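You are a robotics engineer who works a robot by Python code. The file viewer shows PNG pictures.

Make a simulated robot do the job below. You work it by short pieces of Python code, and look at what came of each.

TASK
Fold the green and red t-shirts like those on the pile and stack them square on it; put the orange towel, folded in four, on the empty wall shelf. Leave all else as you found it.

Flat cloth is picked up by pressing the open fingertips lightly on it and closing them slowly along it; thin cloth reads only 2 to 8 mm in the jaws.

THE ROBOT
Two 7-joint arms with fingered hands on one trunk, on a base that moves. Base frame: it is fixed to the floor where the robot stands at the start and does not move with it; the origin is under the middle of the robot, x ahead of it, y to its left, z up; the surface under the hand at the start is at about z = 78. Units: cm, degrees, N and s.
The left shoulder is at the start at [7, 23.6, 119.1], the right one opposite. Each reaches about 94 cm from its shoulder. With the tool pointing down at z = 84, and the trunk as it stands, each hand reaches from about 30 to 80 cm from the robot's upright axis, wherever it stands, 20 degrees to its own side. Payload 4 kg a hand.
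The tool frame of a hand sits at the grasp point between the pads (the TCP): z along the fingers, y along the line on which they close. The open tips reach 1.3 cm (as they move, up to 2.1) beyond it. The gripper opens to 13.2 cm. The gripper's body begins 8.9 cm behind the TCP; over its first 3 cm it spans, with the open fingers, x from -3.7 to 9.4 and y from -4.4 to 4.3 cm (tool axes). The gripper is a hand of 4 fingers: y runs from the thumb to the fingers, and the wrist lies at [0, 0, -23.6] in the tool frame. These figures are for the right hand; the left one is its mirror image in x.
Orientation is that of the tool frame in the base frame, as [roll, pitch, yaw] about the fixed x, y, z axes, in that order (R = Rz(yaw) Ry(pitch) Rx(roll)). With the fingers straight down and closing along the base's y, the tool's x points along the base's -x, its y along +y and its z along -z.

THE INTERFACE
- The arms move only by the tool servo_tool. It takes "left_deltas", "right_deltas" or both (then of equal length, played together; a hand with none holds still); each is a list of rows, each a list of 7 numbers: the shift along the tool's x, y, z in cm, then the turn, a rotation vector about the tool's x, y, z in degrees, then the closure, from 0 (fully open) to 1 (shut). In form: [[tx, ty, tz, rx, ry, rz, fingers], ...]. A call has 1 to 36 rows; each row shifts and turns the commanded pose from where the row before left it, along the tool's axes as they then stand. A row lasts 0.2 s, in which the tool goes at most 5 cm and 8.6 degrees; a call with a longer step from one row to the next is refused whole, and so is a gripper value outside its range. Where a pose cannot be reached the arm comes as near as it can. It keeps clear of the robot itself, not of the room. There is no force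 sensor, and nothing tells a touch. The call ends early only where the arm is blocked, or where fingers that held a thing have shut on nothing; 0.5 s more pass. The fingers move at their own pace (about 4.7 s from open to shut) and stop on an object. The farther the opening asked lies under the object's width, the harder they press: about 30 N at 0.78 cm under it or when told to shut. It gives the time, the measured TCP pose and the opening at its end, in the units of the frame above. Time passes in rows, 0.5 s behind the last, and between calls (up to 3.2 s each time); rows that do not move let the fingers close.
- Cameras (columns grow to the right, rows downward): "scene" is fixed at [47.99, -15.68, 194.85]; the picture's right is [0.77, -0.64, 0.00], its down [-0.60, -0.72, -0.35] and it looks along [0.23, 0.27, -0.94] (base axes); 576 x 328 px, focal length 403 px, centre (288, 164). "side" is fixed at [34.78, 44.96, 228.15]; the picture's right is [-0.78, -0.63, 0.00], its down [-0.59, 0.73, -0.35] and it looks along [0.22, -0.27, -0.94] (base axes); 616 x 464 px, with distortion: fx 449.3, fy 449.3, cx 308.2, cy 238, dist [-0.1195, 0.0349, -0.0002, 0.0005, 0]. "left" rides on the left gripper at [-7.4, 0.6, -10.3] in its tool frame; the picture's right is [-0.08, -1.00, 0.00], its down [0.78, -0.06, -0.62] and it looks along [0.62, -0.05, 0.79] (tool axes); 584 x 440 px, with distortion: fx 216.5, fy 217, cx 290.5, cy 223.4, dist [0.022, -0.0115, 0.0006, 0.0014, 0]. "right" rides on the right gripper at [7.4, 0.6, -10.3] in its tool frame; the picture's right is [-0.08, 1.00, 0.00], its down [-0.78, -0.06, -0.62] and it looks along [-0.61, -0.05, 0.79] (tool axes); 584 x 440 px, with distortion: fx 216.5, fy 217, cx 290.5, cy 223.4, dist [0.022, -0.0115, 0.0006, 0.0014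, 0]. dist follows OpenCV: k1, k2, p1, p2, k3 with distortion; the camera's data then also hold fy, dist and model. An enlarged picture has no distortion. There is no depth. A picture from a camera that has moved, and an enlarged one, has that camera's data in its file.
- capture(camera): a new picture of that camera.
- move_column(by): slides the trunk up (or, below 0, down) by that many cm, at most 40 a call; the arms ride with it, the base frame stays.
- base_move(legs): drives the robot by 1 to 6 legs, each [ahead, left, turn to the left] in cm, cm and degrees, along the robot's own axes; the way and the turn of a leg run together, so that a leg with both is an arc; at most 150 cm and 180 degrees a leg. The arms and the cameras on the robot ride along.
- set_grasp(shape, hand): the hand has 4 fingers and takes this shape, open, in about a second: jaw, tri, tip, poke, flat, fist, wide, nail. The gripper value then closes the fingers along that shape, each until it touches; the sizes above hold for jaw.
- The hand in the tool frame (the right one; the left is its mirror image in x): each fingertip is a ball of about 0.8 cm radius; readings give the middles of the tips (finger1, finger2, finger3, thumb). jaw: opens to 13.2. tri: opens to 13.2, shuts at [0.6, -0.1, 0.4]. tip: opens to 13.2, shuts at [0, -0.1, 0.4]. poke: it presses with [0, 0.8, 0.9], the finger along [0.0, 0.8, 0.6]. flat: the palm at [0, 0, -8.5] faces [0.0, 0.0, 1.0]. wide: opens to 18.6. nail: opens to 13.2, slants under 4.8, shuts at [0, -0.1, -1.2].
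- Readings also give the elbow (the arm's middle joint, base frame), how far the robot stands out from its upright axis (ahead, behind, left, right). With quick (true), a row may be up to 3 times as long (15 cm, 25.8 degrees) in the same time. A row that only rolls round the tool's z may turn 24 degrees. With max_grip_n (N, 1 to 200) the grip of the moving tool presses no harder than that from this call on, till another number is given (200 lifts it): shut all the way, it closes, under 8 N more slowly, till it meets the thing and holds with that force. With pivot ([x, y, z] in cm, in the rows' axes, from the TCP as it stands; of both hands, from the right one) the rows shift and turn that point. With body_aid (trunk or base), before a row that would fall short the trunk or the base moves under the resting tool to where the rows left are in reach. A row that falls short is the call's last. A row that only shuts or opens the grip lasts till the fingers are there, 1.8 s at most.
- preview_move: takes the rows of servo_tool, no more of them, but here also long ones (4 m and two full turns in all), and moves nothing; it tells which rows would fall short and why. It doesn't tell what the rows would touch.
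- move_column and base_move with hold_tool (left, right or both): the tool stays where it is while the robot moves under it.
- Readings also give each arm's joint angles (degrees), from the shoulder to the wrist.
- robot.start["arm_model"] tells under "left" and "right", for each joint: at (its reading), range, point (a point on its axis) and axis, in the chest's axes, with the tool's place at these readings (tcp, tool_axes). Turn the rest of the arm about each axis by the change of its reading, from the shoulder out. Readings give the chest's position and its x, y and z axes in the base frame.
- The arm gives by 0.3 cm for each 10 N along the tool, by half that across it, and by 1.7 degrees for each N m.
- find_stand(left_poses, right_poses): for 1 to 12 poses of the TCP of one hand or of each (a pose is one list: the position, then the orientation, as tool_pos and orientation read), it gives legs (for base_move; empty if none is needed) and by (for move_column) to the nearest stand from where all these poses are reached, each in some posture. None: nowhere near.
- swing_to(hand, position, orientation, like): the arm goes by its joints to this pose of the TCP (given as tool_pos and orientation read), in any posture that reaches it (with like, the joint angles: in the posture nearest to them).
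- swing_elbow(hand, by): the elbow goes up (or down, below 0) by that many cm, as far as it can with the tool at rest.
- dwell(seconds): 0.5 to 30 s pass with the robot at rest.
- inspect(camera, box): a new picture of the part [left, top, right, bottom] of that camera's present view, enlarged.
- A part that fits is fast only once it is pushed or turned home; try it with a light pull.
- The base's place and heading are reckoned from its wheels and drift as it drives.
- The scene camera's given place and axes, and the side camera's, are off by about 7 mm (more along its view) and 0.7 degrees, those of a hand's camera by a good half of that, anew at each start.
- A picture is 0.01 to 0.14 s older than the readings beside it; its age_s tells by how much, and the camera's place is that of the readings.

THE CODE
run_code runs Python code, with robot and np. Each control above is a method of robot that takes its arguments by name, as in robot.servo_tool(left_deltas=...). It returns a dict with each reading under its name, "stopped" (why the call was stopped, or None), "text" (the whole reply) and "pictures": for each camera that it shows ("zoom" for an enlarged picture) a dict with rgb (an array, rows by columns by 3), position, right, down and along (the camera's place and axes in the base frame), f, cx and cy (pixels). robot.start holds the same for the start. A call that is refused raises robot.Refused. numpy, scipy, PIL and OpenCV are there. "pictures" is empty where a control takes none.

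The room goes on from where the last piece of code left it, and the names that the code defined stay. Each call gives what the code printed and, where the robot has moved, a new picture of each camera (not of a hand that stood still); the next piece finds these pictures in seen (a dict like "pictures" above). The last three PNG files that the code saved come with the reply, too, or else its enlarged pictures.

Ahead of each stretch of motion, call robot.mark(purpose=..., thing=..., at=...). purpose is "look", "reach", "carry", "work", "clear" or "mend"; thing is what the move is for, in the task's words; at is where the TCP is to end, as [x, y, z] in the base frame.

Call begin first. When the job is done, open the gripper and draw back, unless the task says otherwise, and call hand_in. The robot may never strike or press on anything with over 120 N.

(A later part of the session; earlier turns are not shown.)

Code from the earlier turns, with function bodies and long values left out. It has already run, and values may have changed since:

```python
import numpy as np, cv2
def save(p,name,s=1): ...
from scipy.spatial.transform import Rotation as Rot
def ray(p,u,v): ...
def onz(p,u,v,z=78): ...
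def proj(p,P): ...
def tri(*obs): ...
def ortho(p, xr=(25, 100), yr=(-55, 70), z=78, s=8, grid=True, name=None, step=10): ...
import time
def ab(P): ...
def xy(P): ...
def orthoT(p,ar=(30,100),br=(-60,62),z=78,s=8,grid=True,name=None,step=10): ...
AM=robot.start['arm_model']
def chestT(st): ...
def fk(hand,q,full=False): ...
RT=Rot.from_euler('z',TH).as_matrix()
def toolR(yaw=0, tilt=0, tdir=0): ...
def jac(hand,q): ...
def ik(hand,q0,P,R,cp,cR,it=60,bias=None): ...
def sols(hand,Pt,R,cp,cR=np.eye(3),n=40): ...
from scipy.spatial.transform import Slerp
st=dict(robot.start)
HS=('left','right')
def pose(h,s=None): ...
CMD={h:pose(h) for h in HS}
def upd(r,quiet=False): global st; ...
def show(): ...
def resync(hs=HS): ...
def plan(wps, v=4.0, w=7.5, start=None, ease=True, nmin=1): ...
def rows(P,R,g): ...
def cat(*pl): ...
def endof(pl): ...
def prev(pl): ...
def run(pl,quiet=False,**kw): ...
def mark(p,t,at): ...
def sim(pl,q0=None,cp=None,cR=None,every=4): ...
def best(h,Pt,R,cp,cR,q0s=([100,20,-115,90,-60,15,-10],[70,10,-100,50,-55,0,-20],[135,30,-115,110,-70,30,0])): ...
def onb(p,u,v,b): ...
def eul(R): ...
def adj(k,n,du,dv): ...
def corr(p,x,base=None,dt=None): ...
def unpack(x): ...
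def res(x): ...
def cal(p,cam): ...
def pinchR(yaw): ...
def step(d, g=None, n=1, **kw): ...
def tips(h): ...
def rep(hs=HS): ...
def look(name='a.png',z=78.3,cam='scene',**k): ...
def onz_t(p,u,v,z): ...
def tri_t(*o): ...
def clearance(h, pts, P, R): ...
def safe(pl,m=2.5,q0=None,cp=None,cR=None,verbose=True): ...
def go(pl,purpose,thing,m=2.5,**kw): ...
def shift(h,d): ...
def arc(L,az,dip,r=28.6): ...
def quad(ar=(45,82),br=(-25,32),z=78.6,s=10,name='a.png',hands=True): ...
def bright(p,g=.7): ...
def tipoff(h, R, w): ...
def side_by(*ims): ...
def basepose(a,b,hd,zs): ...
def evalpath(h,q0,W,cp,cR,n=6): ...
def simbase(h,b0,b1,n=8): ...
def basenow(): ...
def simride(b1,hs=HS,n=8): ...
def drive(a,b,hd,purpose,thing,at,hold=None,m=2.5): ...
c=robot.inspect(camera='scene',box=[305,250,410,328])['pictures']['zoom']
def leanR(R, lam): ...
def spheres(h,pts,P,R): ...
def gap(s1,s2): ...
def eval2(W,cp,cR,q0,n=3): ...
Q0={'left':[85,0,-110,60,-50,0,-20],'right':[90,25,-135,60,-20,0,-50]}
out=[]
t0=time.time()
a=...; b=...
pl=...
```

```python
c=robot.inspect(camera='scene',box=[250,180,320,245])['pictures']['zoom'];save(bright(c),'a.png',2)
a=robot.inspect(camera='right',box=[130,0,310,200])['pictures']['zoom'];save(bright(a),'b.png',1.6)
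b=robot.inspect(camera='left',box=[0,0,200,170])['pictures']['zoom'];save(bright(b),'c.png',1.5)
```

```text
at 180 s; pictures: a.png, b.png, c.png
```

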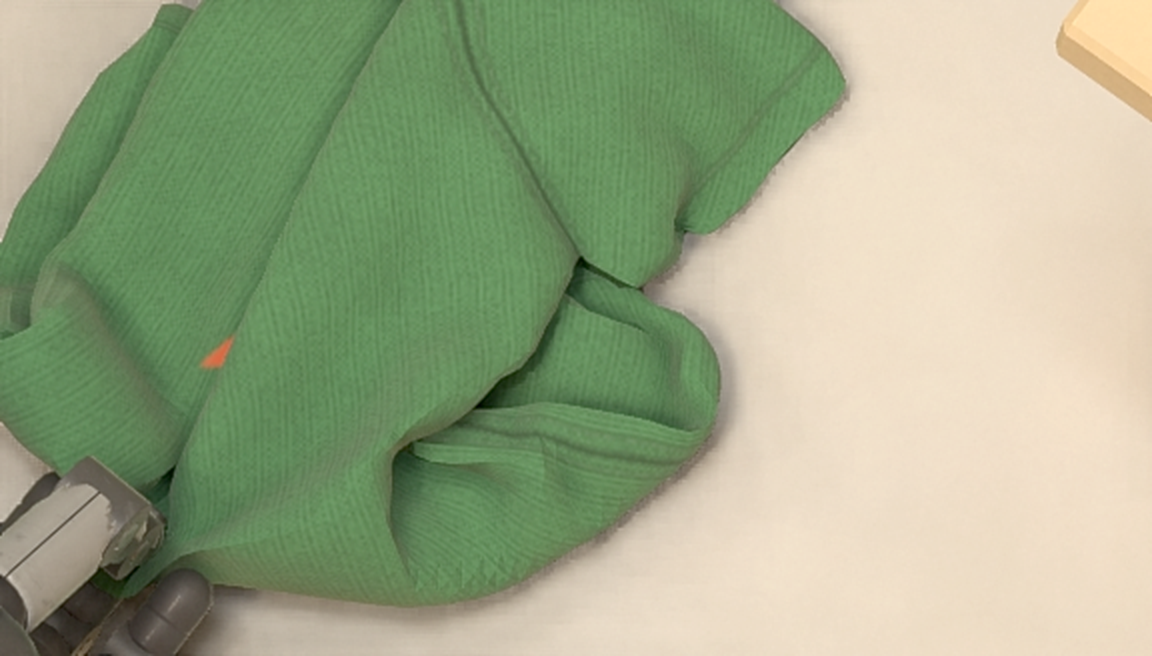

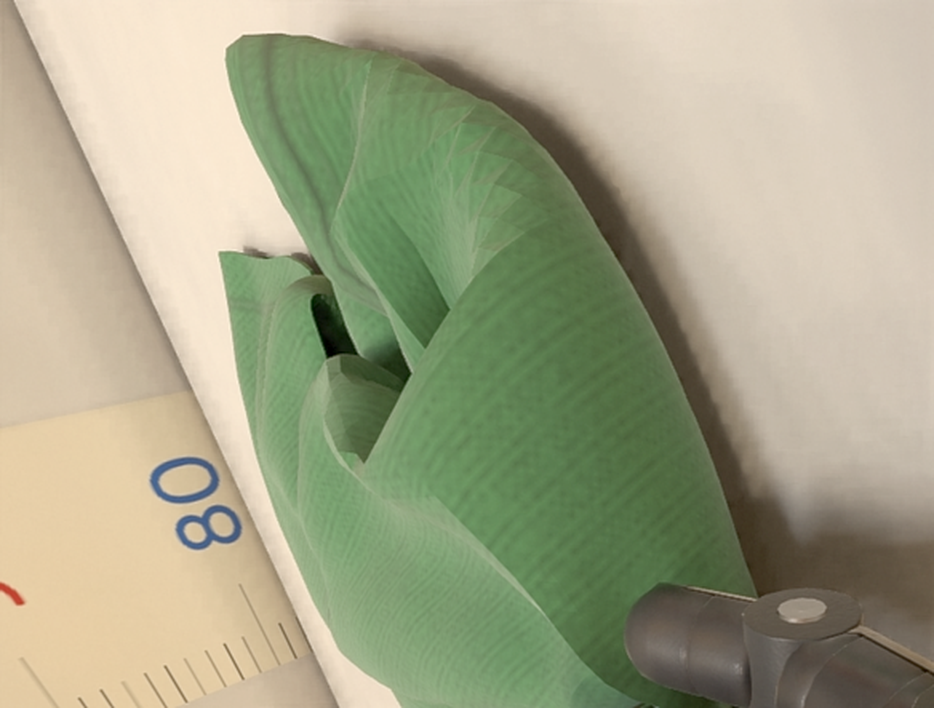

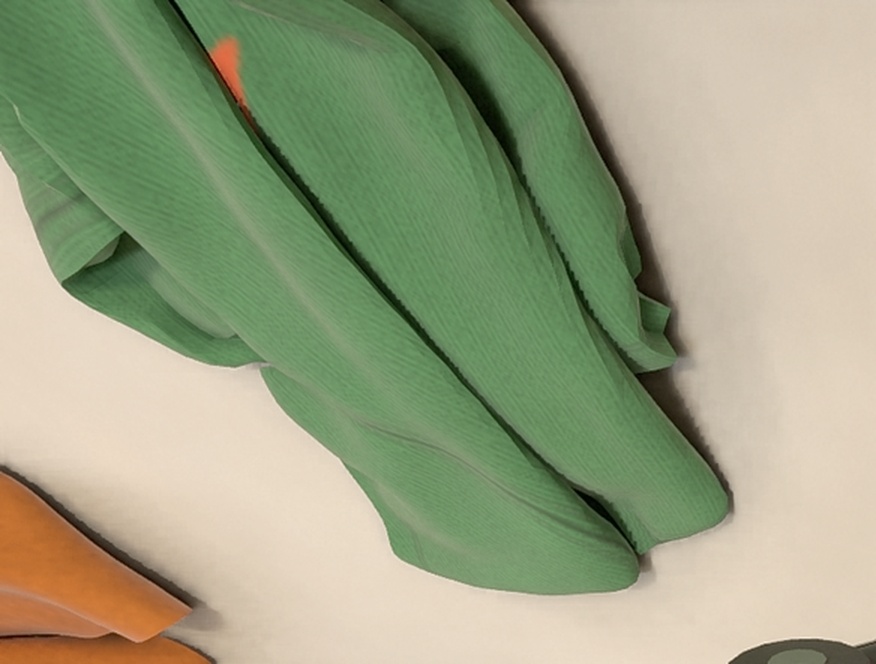

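```python
mark('mend','green t-shirt',[62,-10,90])
G=1-3.4/13.2
step({'right':[0,0,0]},g=G,n=5)
pl=plan({'right':[([50,-2,83.5],toolR(180,45)),([52,-6,90],toolR(190,25)),([62,-10,89],toolR(205,0))]},v=3)
if go(pl,'mend','green t-shirt'):
    Z=quad((50,82),(-18,12),z=80,s=16)
    a=robot.inspect(camera='right',box=[140,20,440,300])['pictures']['zoom'];save(bright(a),'b.png',1.7)
```

```text
right least room 5.5 table row 1 ikerr 0.0 elbow b -35..-24 end q [  69.   18. -102.   65.  -65.  -10.  -69.] el [ 45. -29. 132.]
10 rows: every row is in reach
left P [ 63.61  27.76 103.95] cmd [ 63.75  27.78 103.87] z [ 0.24 -0.03 -0.97] y [ 0.01 -1.    0.03] w 3.98 q [ 102.   42. -127.  103.  -51.   -9.   59.] el [ 41.  48. 149.]
right P [61.96 -9.99 89.06] cmd [ 62. -10.  89.] z [ 0.  0. -1.] y [-0.91 -0.42 -0.  ] w 3.33 q [  71.   19. -104.   68.  -64.  -10.  -67.] el [ 45. -29. 133.]
t 185.8 chest [5.99, 4.52, 145.04] base [5.39, 4.05, 11.8] out [63.0, 29.0, 54.0, 40.0]
at 186 s; pictures: scene, right, side, a.png, b.png
```

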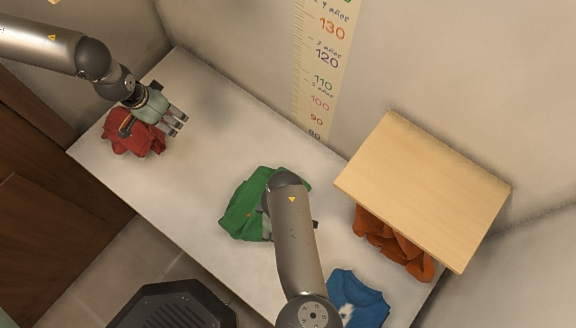

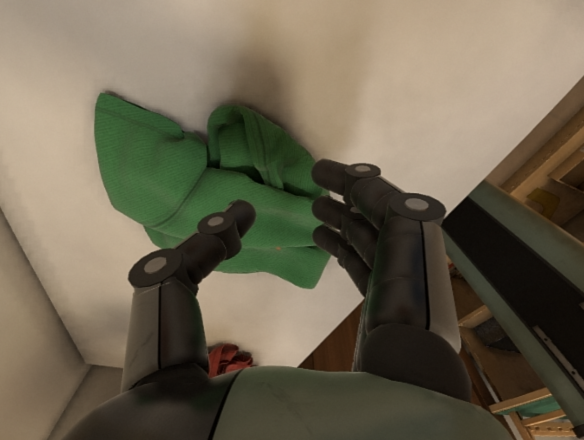

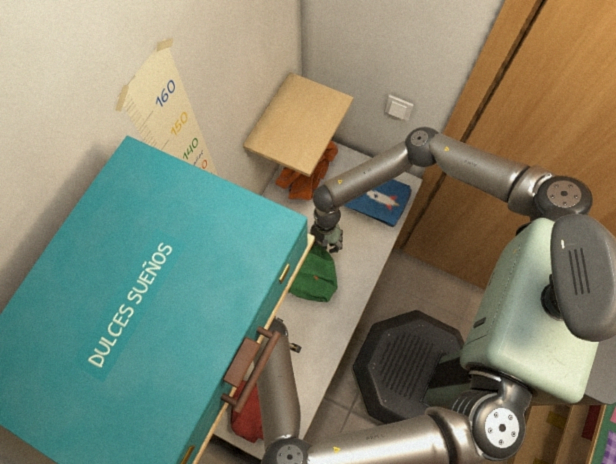

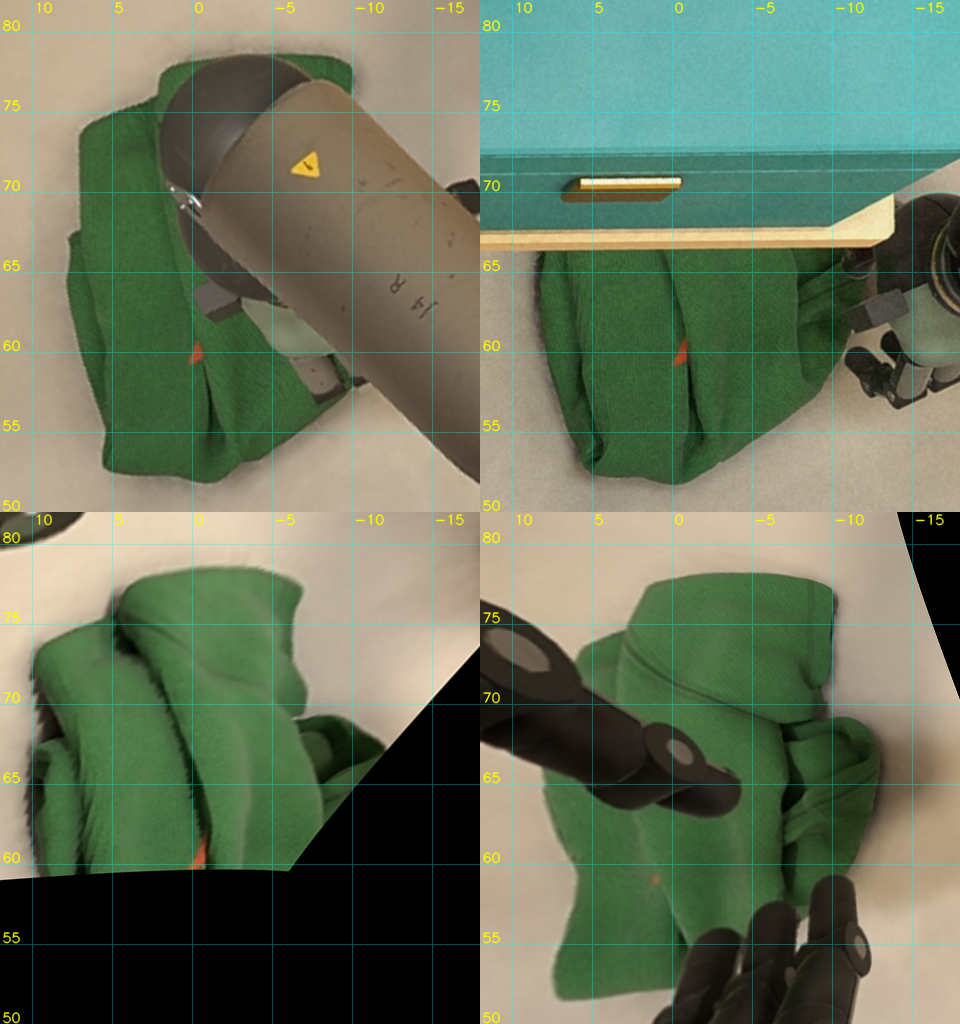

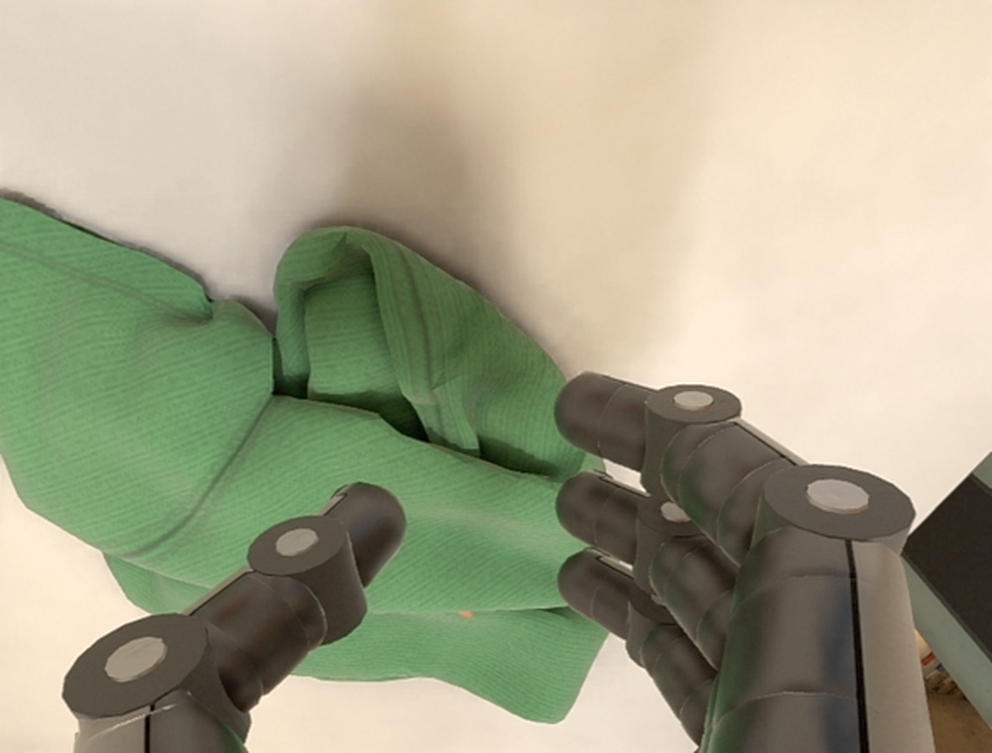

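```python
cc=cal(c,'scene');aa=cal(a,'right')
for p,q in [((705,432),(368,252)),((540,437),(440,385)),((415,452),(478,452))]:
    print(tri_t((cc,p[0]/2,p[1]/2),(aa,q[0]/1.7,q[1]/1.7)))
```

```text
(array([ 66.  , -13.6 ,  84.75]), [0.07, 0.07])
(array([63.48, -9.75, 81.68]), [0.08, 0.08])
(array([61.24, -6.91, 79.77]), [0.08, 0.08])
at 186 s; pictures: none, as the robot has not moved
```

```python
Rp=toolR(215,2,215)
pl=plan({'right':[([63.4,-9.6,84],Rp),([63.4,-9.6,80.1],Rp)]},v=2)
if go(pl,'mend','green t-shirt',quiet=True):
    a1=robot.inspect(camera='right',box=[170,100,410,300])['pictures']['zoom']
    step({'right':[0,0,0]},g=1.0,n=7,max_grip_n=12);rep(['right']);print(st['right_fingertips'])
    a2=robot.inspect(camera='right',box=[170,100,410,300])['pictures']['zoom']
    pl=plan({'right':[([63,-11,85],Rp),([62,-12,90],toolR(205))]},v=2.5)
    go(pl,'mend','green t-shirt');print(st['right_fingertips'])
    a3=robot.inspect(camera='right',box=[150,60,430,320])['pictures']['zoom'];a4=robot.inspect(camera='left',box=[0,0,200,200])['pictures']['zoom']
    save(side_by(bright(a1),bright(a2)),'a.png');save(side_by(bright(a3),bright(a4)),'b.png')
```

```text
right least room 5.3 wallshelf row 2 ikerr 0.0 elbow b -28..-19 end q [  62.    2. -113.   33.  -56.    3.  -88.] el [ 44. -19. 128.]
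6 rows: every row is in reach
right [63.26 -9.62 80.07] cmd [63.4 -9.6 80.1] ori [177.9, 0.1, -43.3] w 0.3 tipz [0.31 0.49 0.3  0.04] chest 145.04
[[2.28, 0.53, 0.31], [0.08, 1.16, 0.49], [-2.35, 0.42, 0.3], [0.01, -0.59, 0.04]]
right least room 4.3 wallshelf row 4 ikerr 0.0 elbow b -31..-21 end q [  71.   21. -103.   69.  -65.   -9.  -68.] el [ 45. -31. 134.]
6 rows: every row is in reach
left P [ 63.64  27.73 103.96] cmd [ 63.75  27.78 103.87] z [ 0.24 -0.03 -0.97] y [ 0.01 -1.    0.03] w 3.98 q [ 102.   42. -127.  103.  -51.   -9.   59.] el [ 41.  48. 149.]
right P [ 61.82 -12.07  90.07] cmd [ 62. -12.  90.] z [ 0. -0. -1.] y [-0.91 -0.42 -0.  ] w 0.09 q [  71.   22. -103.   70.  -65.  -10.  -67.] el [ 44. -31. 134.]
t 193.0 chest [5.97, 4.49, 145.04] base [5.39, 4.05, 11.8] out [63.0, 29.0, 54.0, 42.0]
[[2.31, 0.33, 0.23], [-0.05, 1.17, 0.68], [-2.26, 0.13, 0.3], [0.05, -0.47, 0.11]]
at 193 s; pictures: scene, right, side, a.png, b.png
```

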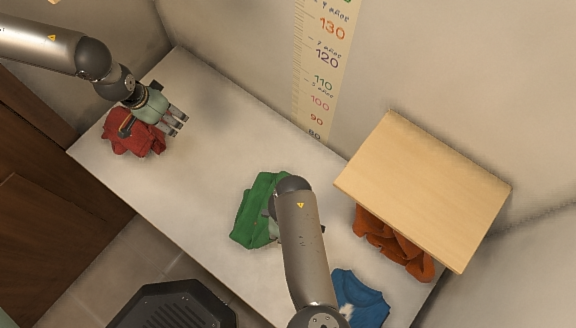

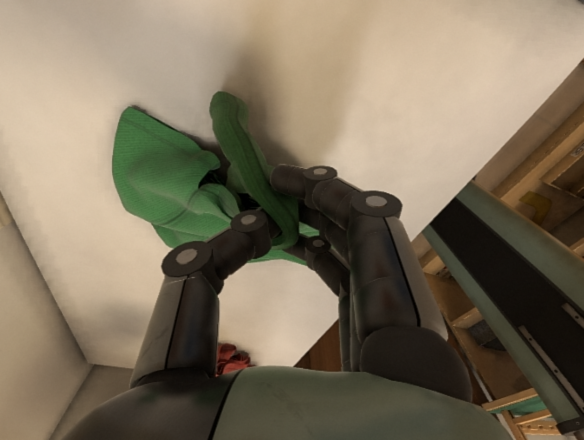

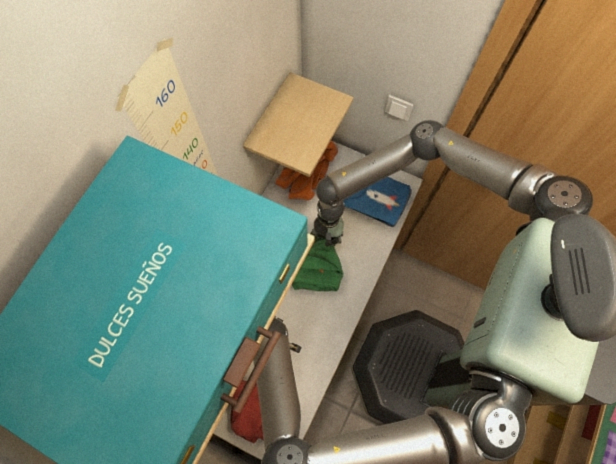

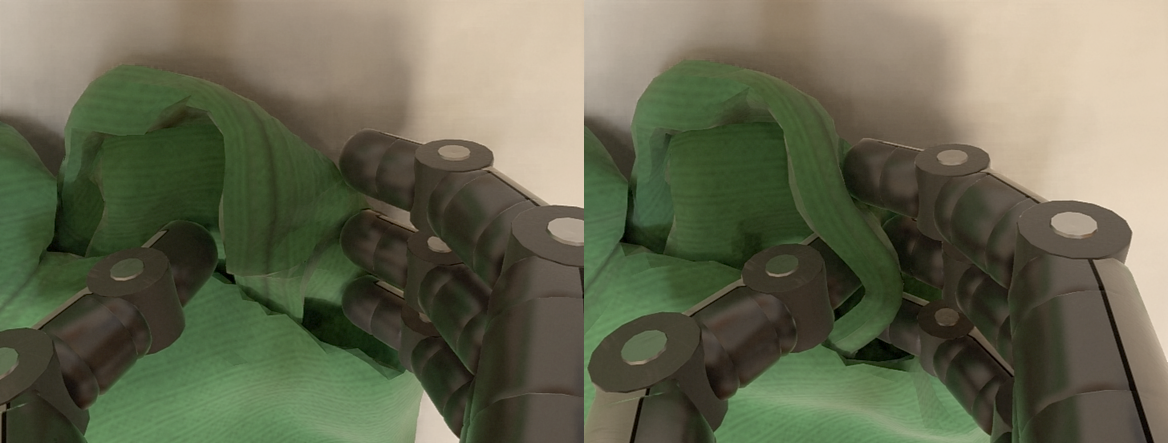

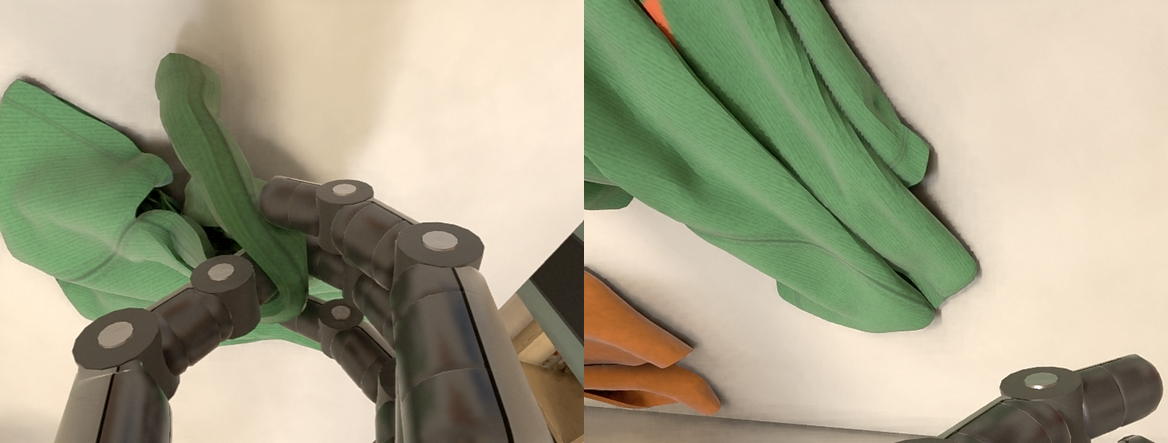

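```python
pl=plan({'right':[([60,-9,103],toolR(150,5)),([58,-6,118],toolR(85,12)),([57,-4,132],toolR(25,18))],
         'left':[([58,30,103],toolR(250,18,-30)),([54,30,103],toolR(225,30,-50)),([50,26,104],toolR(200,42,-65))]},v=3,w=8)
if go(pl,'mend','green t-shirt'):
    print(st['right_fingertips'])
    a=robot.inspect(camera='left',box=[150,40,450,380])['pictures']['zoom'];b=robot.inspect(camera='side',box=[280,170,410,320])['pictures']['zoom']
    save(bright(a),'a.png',1.7);save(bright(b),'b.png',1.4)
```

```text
right least room 5.2 wallshelf row 1 ikerr 0.0 elbow b -35..-31 end q [122.  24. -97. 114. -84.  11. 155.] el [ 41. -32. 162.]
left least room -3.1 leftwall row 24 ikerr 0.0 elbow b 48..60 end q [ 102.   76. -141.  121.  -16.    5.  -36.] el [ 24.  60. 145.]
24 rows: every row is in reach
NOT RUN
at 193 s; pictures: scene, side
```

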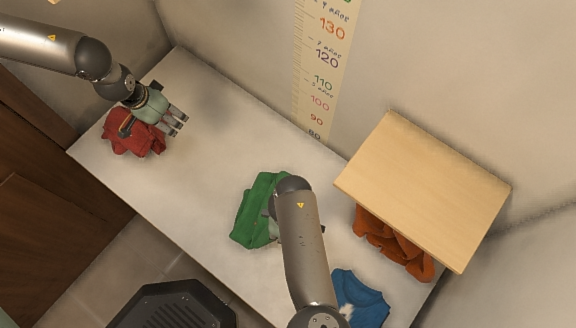

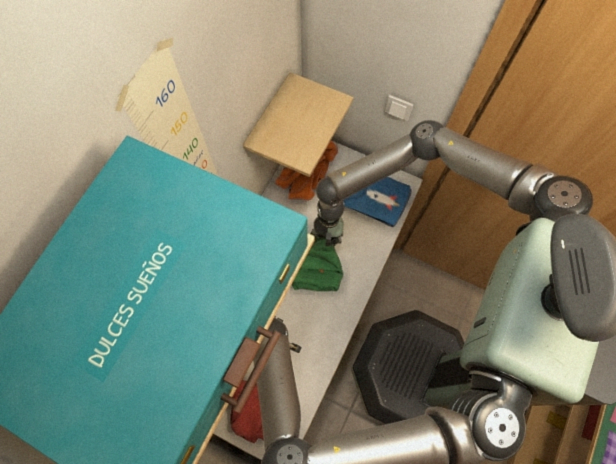

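```python
pl=plan({'right':[([60,-9,103],toolR(150,5)),([58,-6,118],toolR(85,12)),([57,-5,132],toolR(25,18))],
         'left':[([62,25,104],toolR(245,16,-10)),([60,21,105],toolR(215,18,-35)),([57,17,106],toolR(190,22,-55))]},v=3,w=8)
if go(pl,'mend','green t-shirt'):
    print(st['right_fingertips'])
    a=robot.inspect(camera='left',box=[150,40,450,380])['pictures']['zoom'];b=robot.inspect(camera='side',box=[280,170,410,320])['pictures']['zoom']
    save(bright(a),'a.png',1.7);save(bright(b),'b.png',1.4)
```

```text
right least room 5.2 wallshelf row 1 ikerr 0.0 elbow b -34..-31 end q [122.  25. -97. 115. -84.  11. 154.] el [ 41. -33. 162.]
left least room 8.0 handle row 16 ikerr 0.0 elbow b 47..48 end q [ 108.   42. -134.  116.  -34.   -7.  -12.] el [ 41.  48. 151.]
24 rows: every row is in reach
left P [ 56.86  16.96 106.09] cmd [ 57.  17. 106.] z [ 0.21 -0.31 -0.93] y [-0.97 -0.2  -0.16] w 3.98 q [  99.   46. -122.  117.  -42.  -10.  -15.] el [ 39.  50. 148.]
right P [ 56.8   -4.98 132.03] cmd [ 57.  -5. 132.] z [ 0.31 -0.   -0.95] y [0.86 0.42 0.28] w 0.05 q [ 132.   24. -109.  117.  -72.   16.  157.] el [ 38. -32. 167.]
t 198.3 chest [5.91, 4.47, 145.11] base [5.39, 4.05, 11.8] out [56.0, 29.0, 55.0, 42.0]
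[[2.31, 0.33, 0.23], [-0.05, 1.17, 0.68], [-2.26, 0.13, 0.3], [-0.07, -0.35, 0.16]]
at 199 s; pictures: scene, right, left, side, a.png, b.png
```

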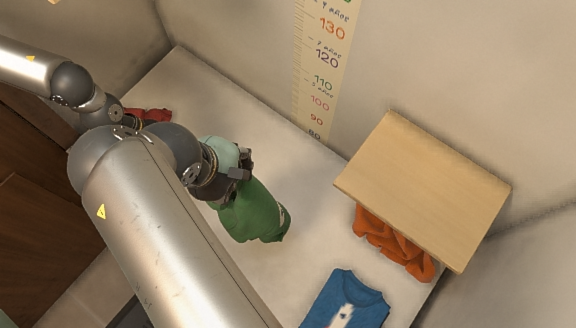

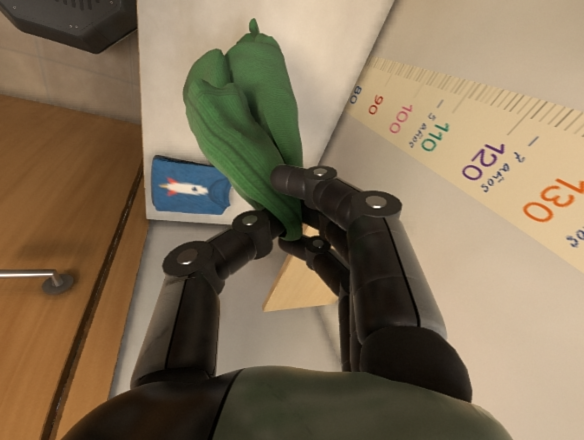

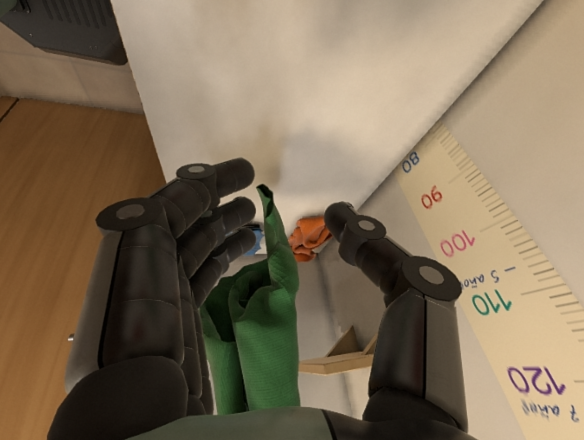

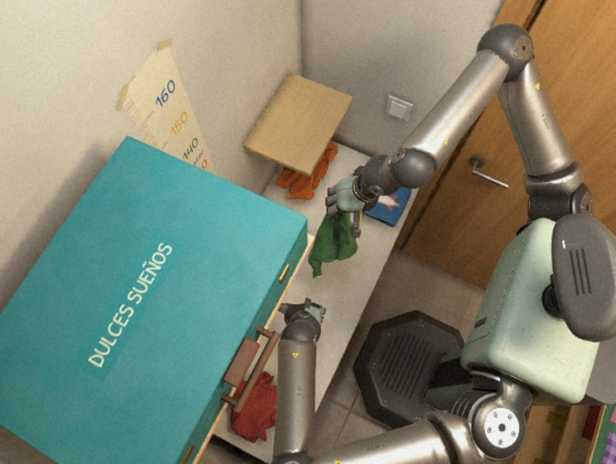

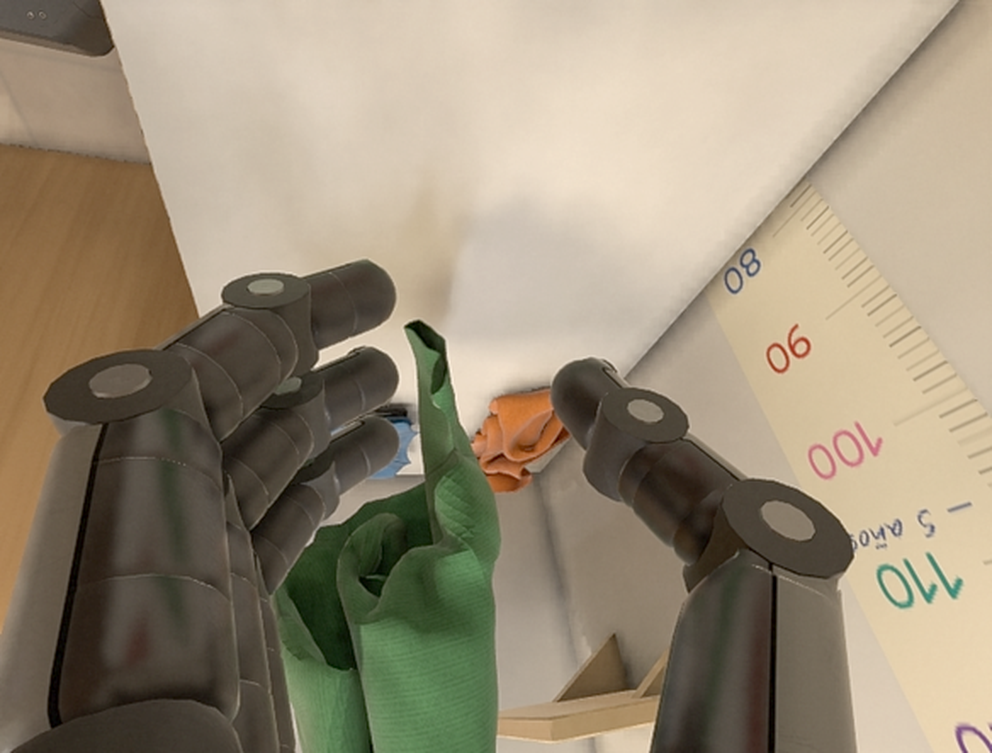

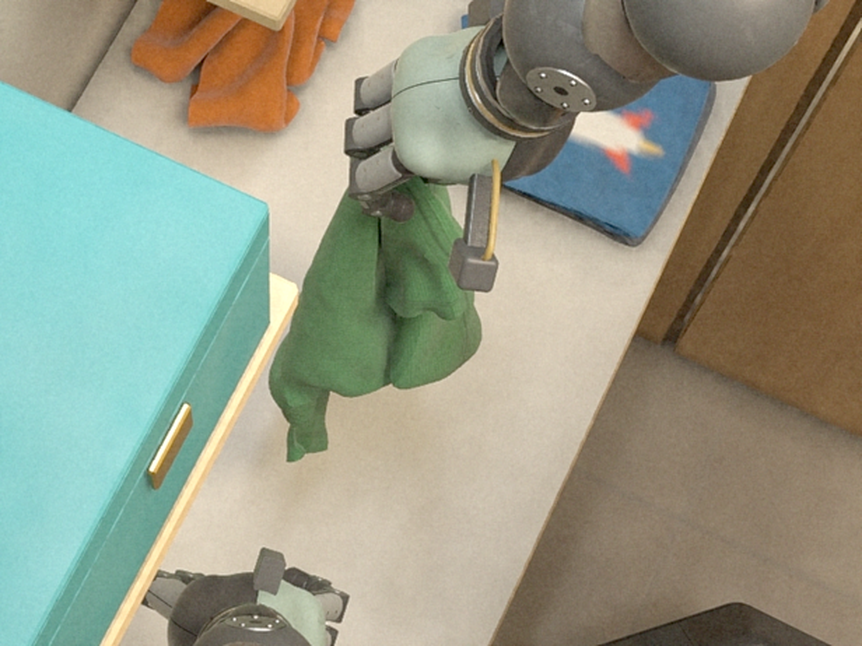

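```python
a=robot.inspect(camera='left',box=[185,170,325,420])['pictures']['zoom']
b=robot.inspect(camera='right',box=[170,10,320,250])['pictures']['zoom']
c=robot.inspect(camera='scene',box=[205,165,305,255])['pictures']['zoom']
d=robot.inspect(camera='side',box=[300,205,370,285])['pictures']['zoom']
save(side_by(bright(a),bright(b)),'a.png',1.3);save(side_by(bright(c),bright(d)),'b.png',1.3)
```

```text
at 200 s; pictures: a.png, b.png
```

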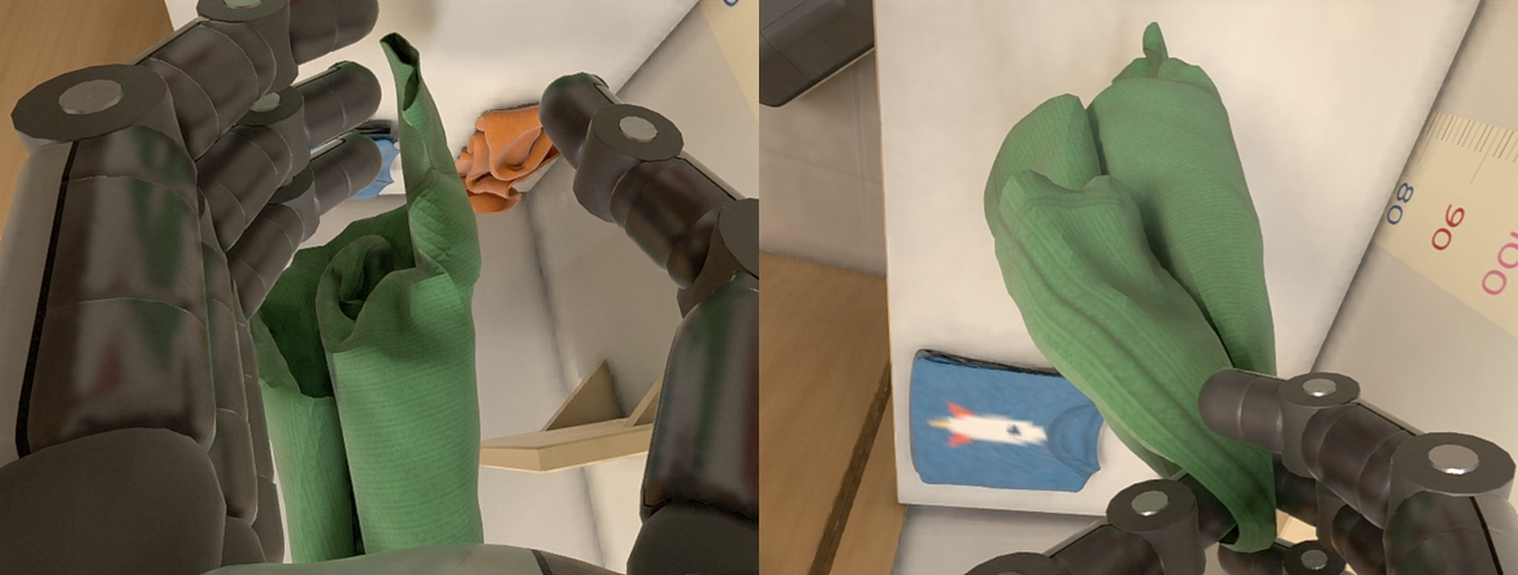

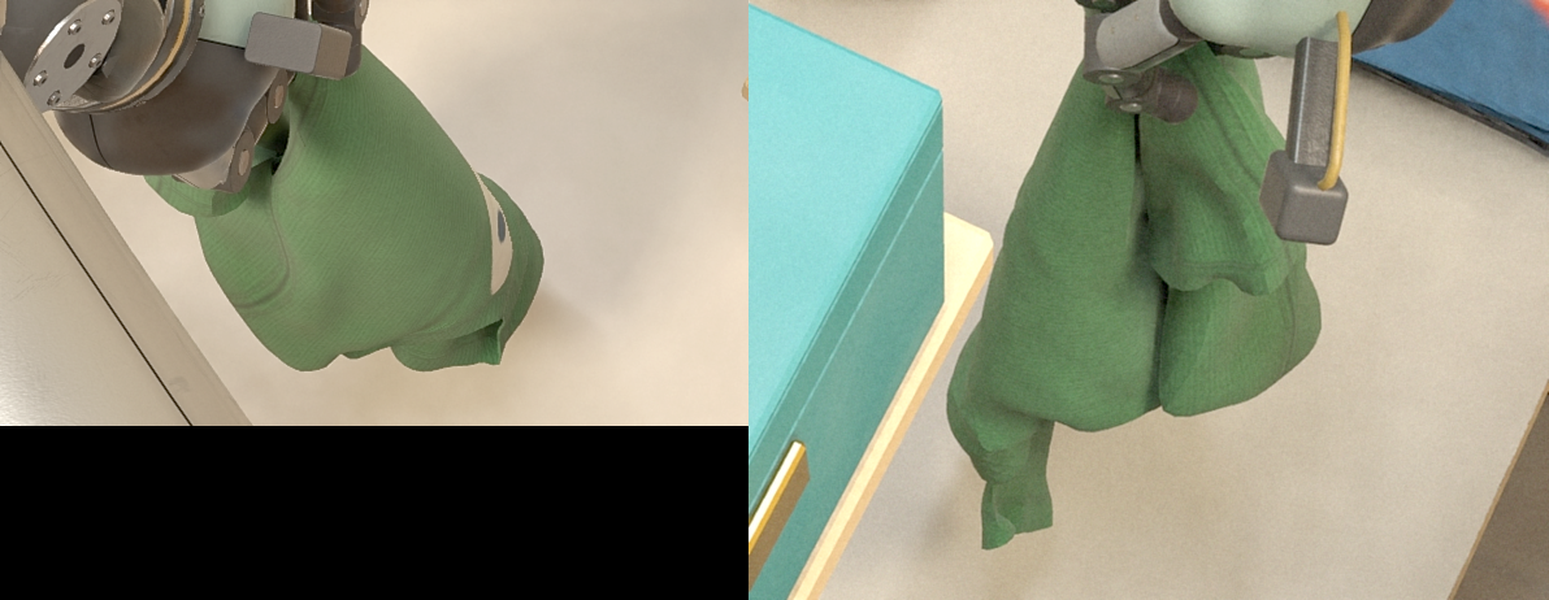

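```python
def shake(ds,hs=('right',)):
    a={h+'_deltas':[list(CMD[h][1].T@xy(np.array(d,float)))+[0,0,0,1.0] for d in ds] for h in hs}
    t=robot.preview_move(**a)['text']
    if 'every row is in reach' not in t: print(t[:300]);return None
    r=upd(robot.servo_tool(quick=True,**a),True)
    if r['stopped']: resync()
    return r
mark('mend','green t-shirt',CMD['right'][0])
d=np.array([11,0,-7.])
shake([d*.6,-d,d,-d,d,-d,d,-d*.6,0*d,0*d]);rep(['right']);print(st['right_fingertips'])
upd(robot.dwell(seconds=1.5),True)
a=robot.inspect(camera='left',box=[165,150,345,420])['pictures']['zoom']
b=robot.inspect(camera='right',box=[150,0,340,250])['pictures']['zoom']
c=robot.inspect(camera='scene',box=[195,155,315,265])['pictures']['zoom']
d=robot.inspect(camera='side',box=[295,200,380,295])['pictures']['zoom']
save(side_by(bright(a),bright(b)),'a.png',1.3);save(side_by(bright(c),bright(d)),'b.png',1.3)
```

```text
right [ 56.73  -5.07 132.07] cmd [ 57.  -5. 132.] ori [163.4, 7.5, 125.7] w 0.05 tipz [0.18 0.68 0.36 0.16] chest 145.01
[[2.31, 0.23, 0.18], [-0.05, 1.17, 0.68], [-2.26, 0.15, 0.36], [-0.07, -0.35, 0.16]]
at 206 s; pictures: scene, side, a.png, b.png
```

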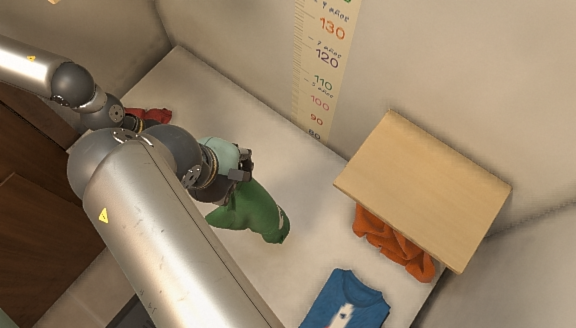

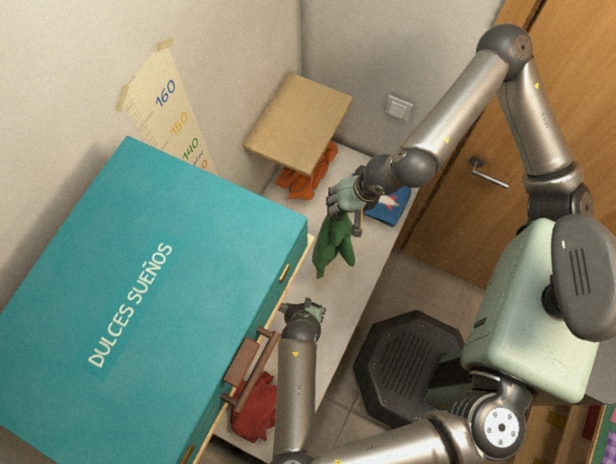

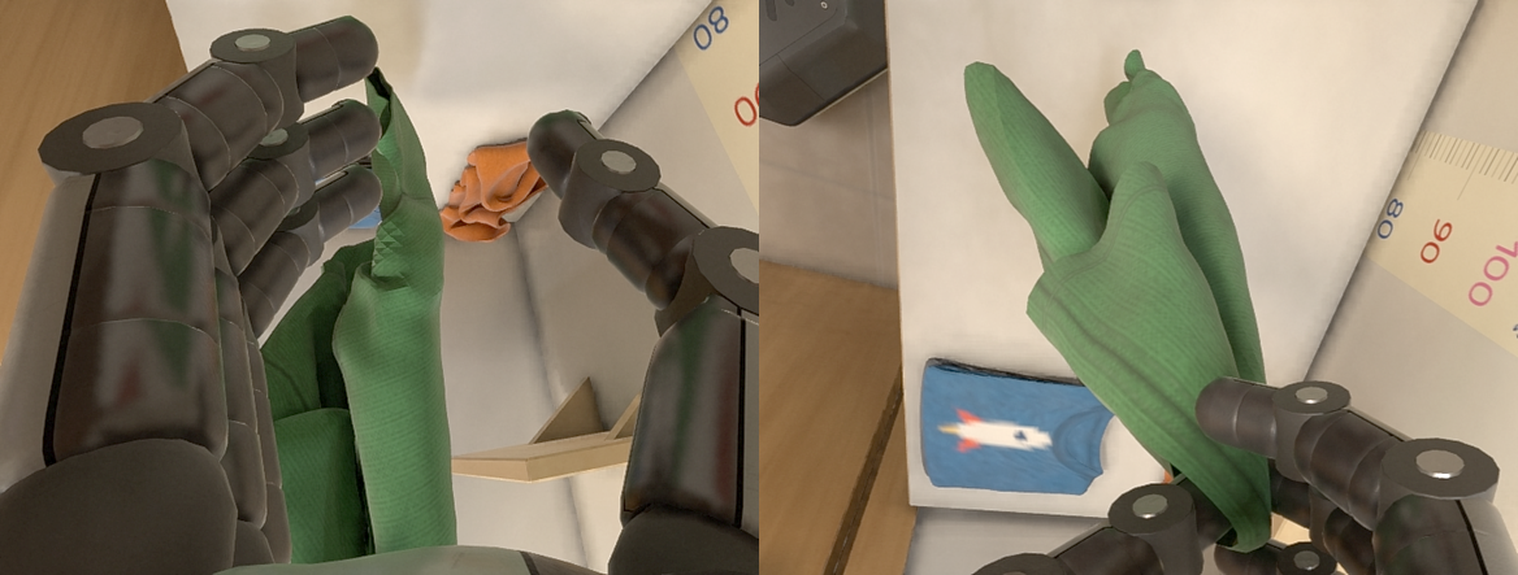

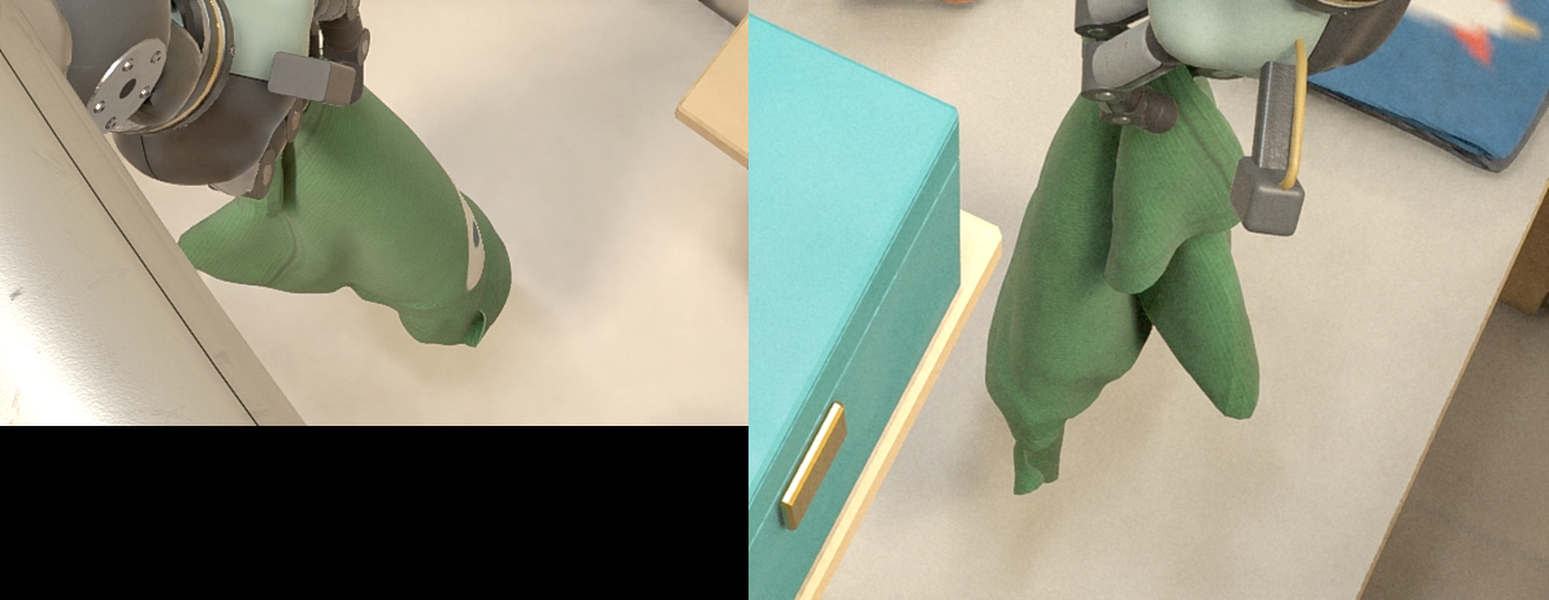

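```python
dd=cal(d,'side');bb=cal(b,'right');ox=a['rgb'].shape[1];oc=c['rgb'].shape[1]
for n,p,q in [('lobe',(1150,162),(1125,292)),('knee',(1030,300),(1245,200)),('sleeveL',(975,63),(1243,418)),('sleeveR',(1135,50),(1025,493))]:
    print(n,tri_t((bb,p[0]/1.3-ox,p[1]/1.3),(dd,q[0]/1.3-oc,q[1]/1.3)))
pl=plan({'left':[([52,11,114],toolR(190,30,-50),.35)]},v=3,nmin=8)
if go(pl,'mend','green t-shirt'):
    a=robot.inspect(camera='left',box=[170,120,400,420])['pictures']['zoom'];save(bright(a),'a.png',2)
```

```text
lobe (array([ 54.98,   0.53, 121.79]), [0.13, 0.13])
knee (array([ 51.75,  -2.62, 128.15]), [0.09, 0.09])
sleeveL (array([ 49.18,   0.36, 112.24]), [0.36, 0.36])
sleeveR (array([57.43,  3.7 , 97.47]), [0.13, 0.13])
left least room 6.6 leftwall row 4 ikerr 0.0 elbow b 50..50 end q [ 106.   47. -117.  133.  -45.  -19.   -1.] el [ 39.  50. 151.]
8 rows: every row is in reach
left P [ 51.86  10.93 114.09] cmd [ 52.  11. 114.] z [ 0.32 -0.38 -0.87] y [-0.94 -0.23 -0.25] w 7.98 q [ 106.   46. -117.  134.  -46.  -19.    1.] el [ 39.  49. 151.]
right P [ 56.67  -5.08 132.09] cmd [ 57.  -5. 132.] z [ 0.31  0.   -0.95] y [0.86 0.42 0.28] w 0.05 q [ 132.   24. -108.  117.  -73.   16.  157.] el [ 38. -32. 166.]
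t 208.9 chest [5.87, 4.45, 145.1] base [5.39, 4.05, 11.8] out [55.0, 29.0, 54.0, 42.0]
at 209 s; pictures: scene, left, side, a.png
```

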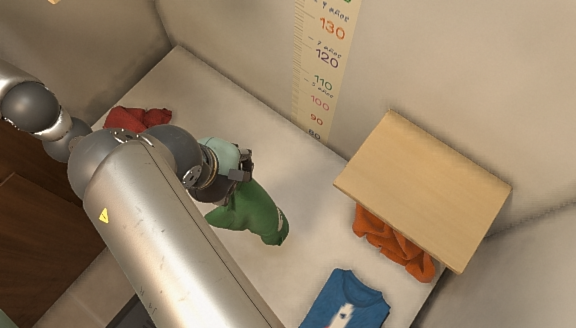

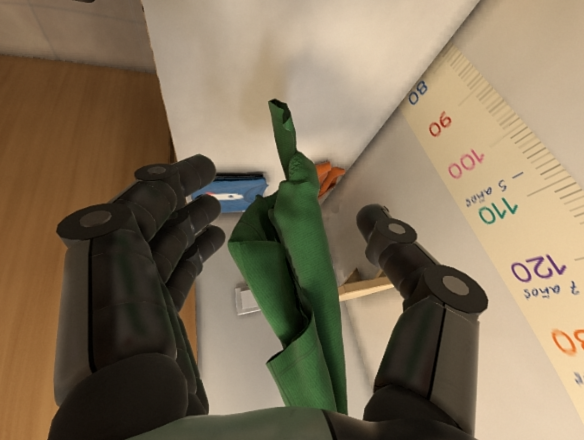

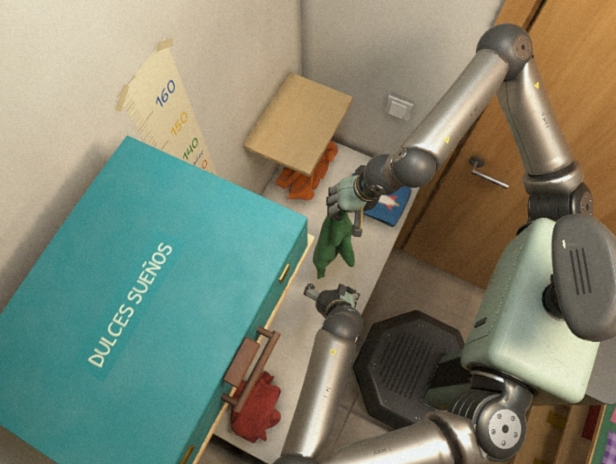

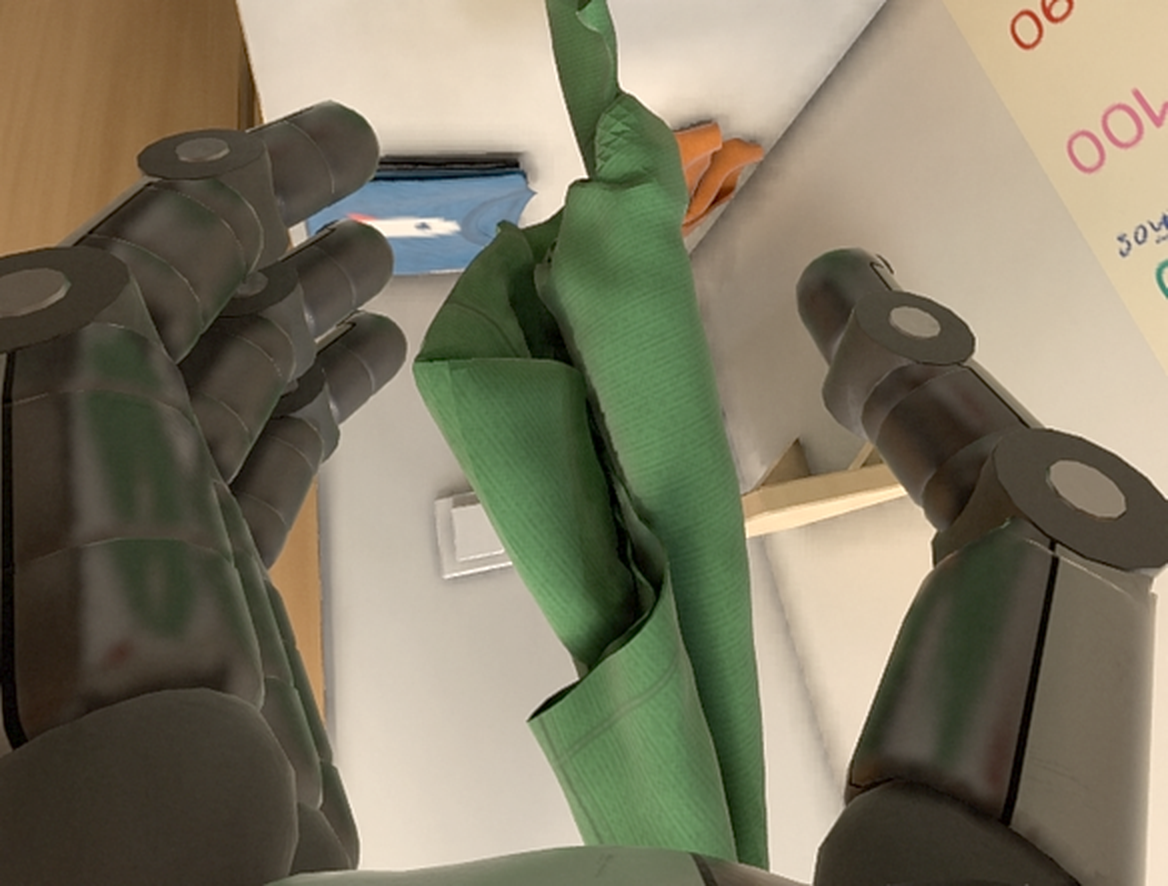

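```python
aa=cal(a,'left');L0=cal(seen['left'],'left')
print('sleeveR',tri_t((L0,276,100),(dd,1025/1.3-oc,493/1.3)))
print('sleeveL',tri_t((aa,417/2,360/2),(dd,1243/1.3-oc,418/1.3)))
print('knee',tri_t((aa,530/2,720/2),(bb,1030/1.3-ox,300/1.3)))
print('lobe',tri_t((aa,667/2,575/2),(bb,1150/1.3-ox,162/1.3)))
a1=robot.inspect(camera='left',box=[235,85,335,245])['pictures']['zoom'];a2=robot.inspect(camera='left',box=[250,190,330,340])['pictures']['zoom']
save(side_by(bright(a1,.55),bright(a2,.55)),'a.png',1.4)
```

```text
sleeveR (array([58.1 ,  1.74, 89.72]), [0.05, 0.05])
sleeveL (array([ 49.16,  -0.24, 110.75]), [0.24, 0.24])
knee (array([ 52.14,  -4.55, 122.6 ]), [0.11, 0.11])
lobe (array([ 55.98,   0.37, 119.14]), [0.37, 0.37])
at 209 s; pictures: a.png
```

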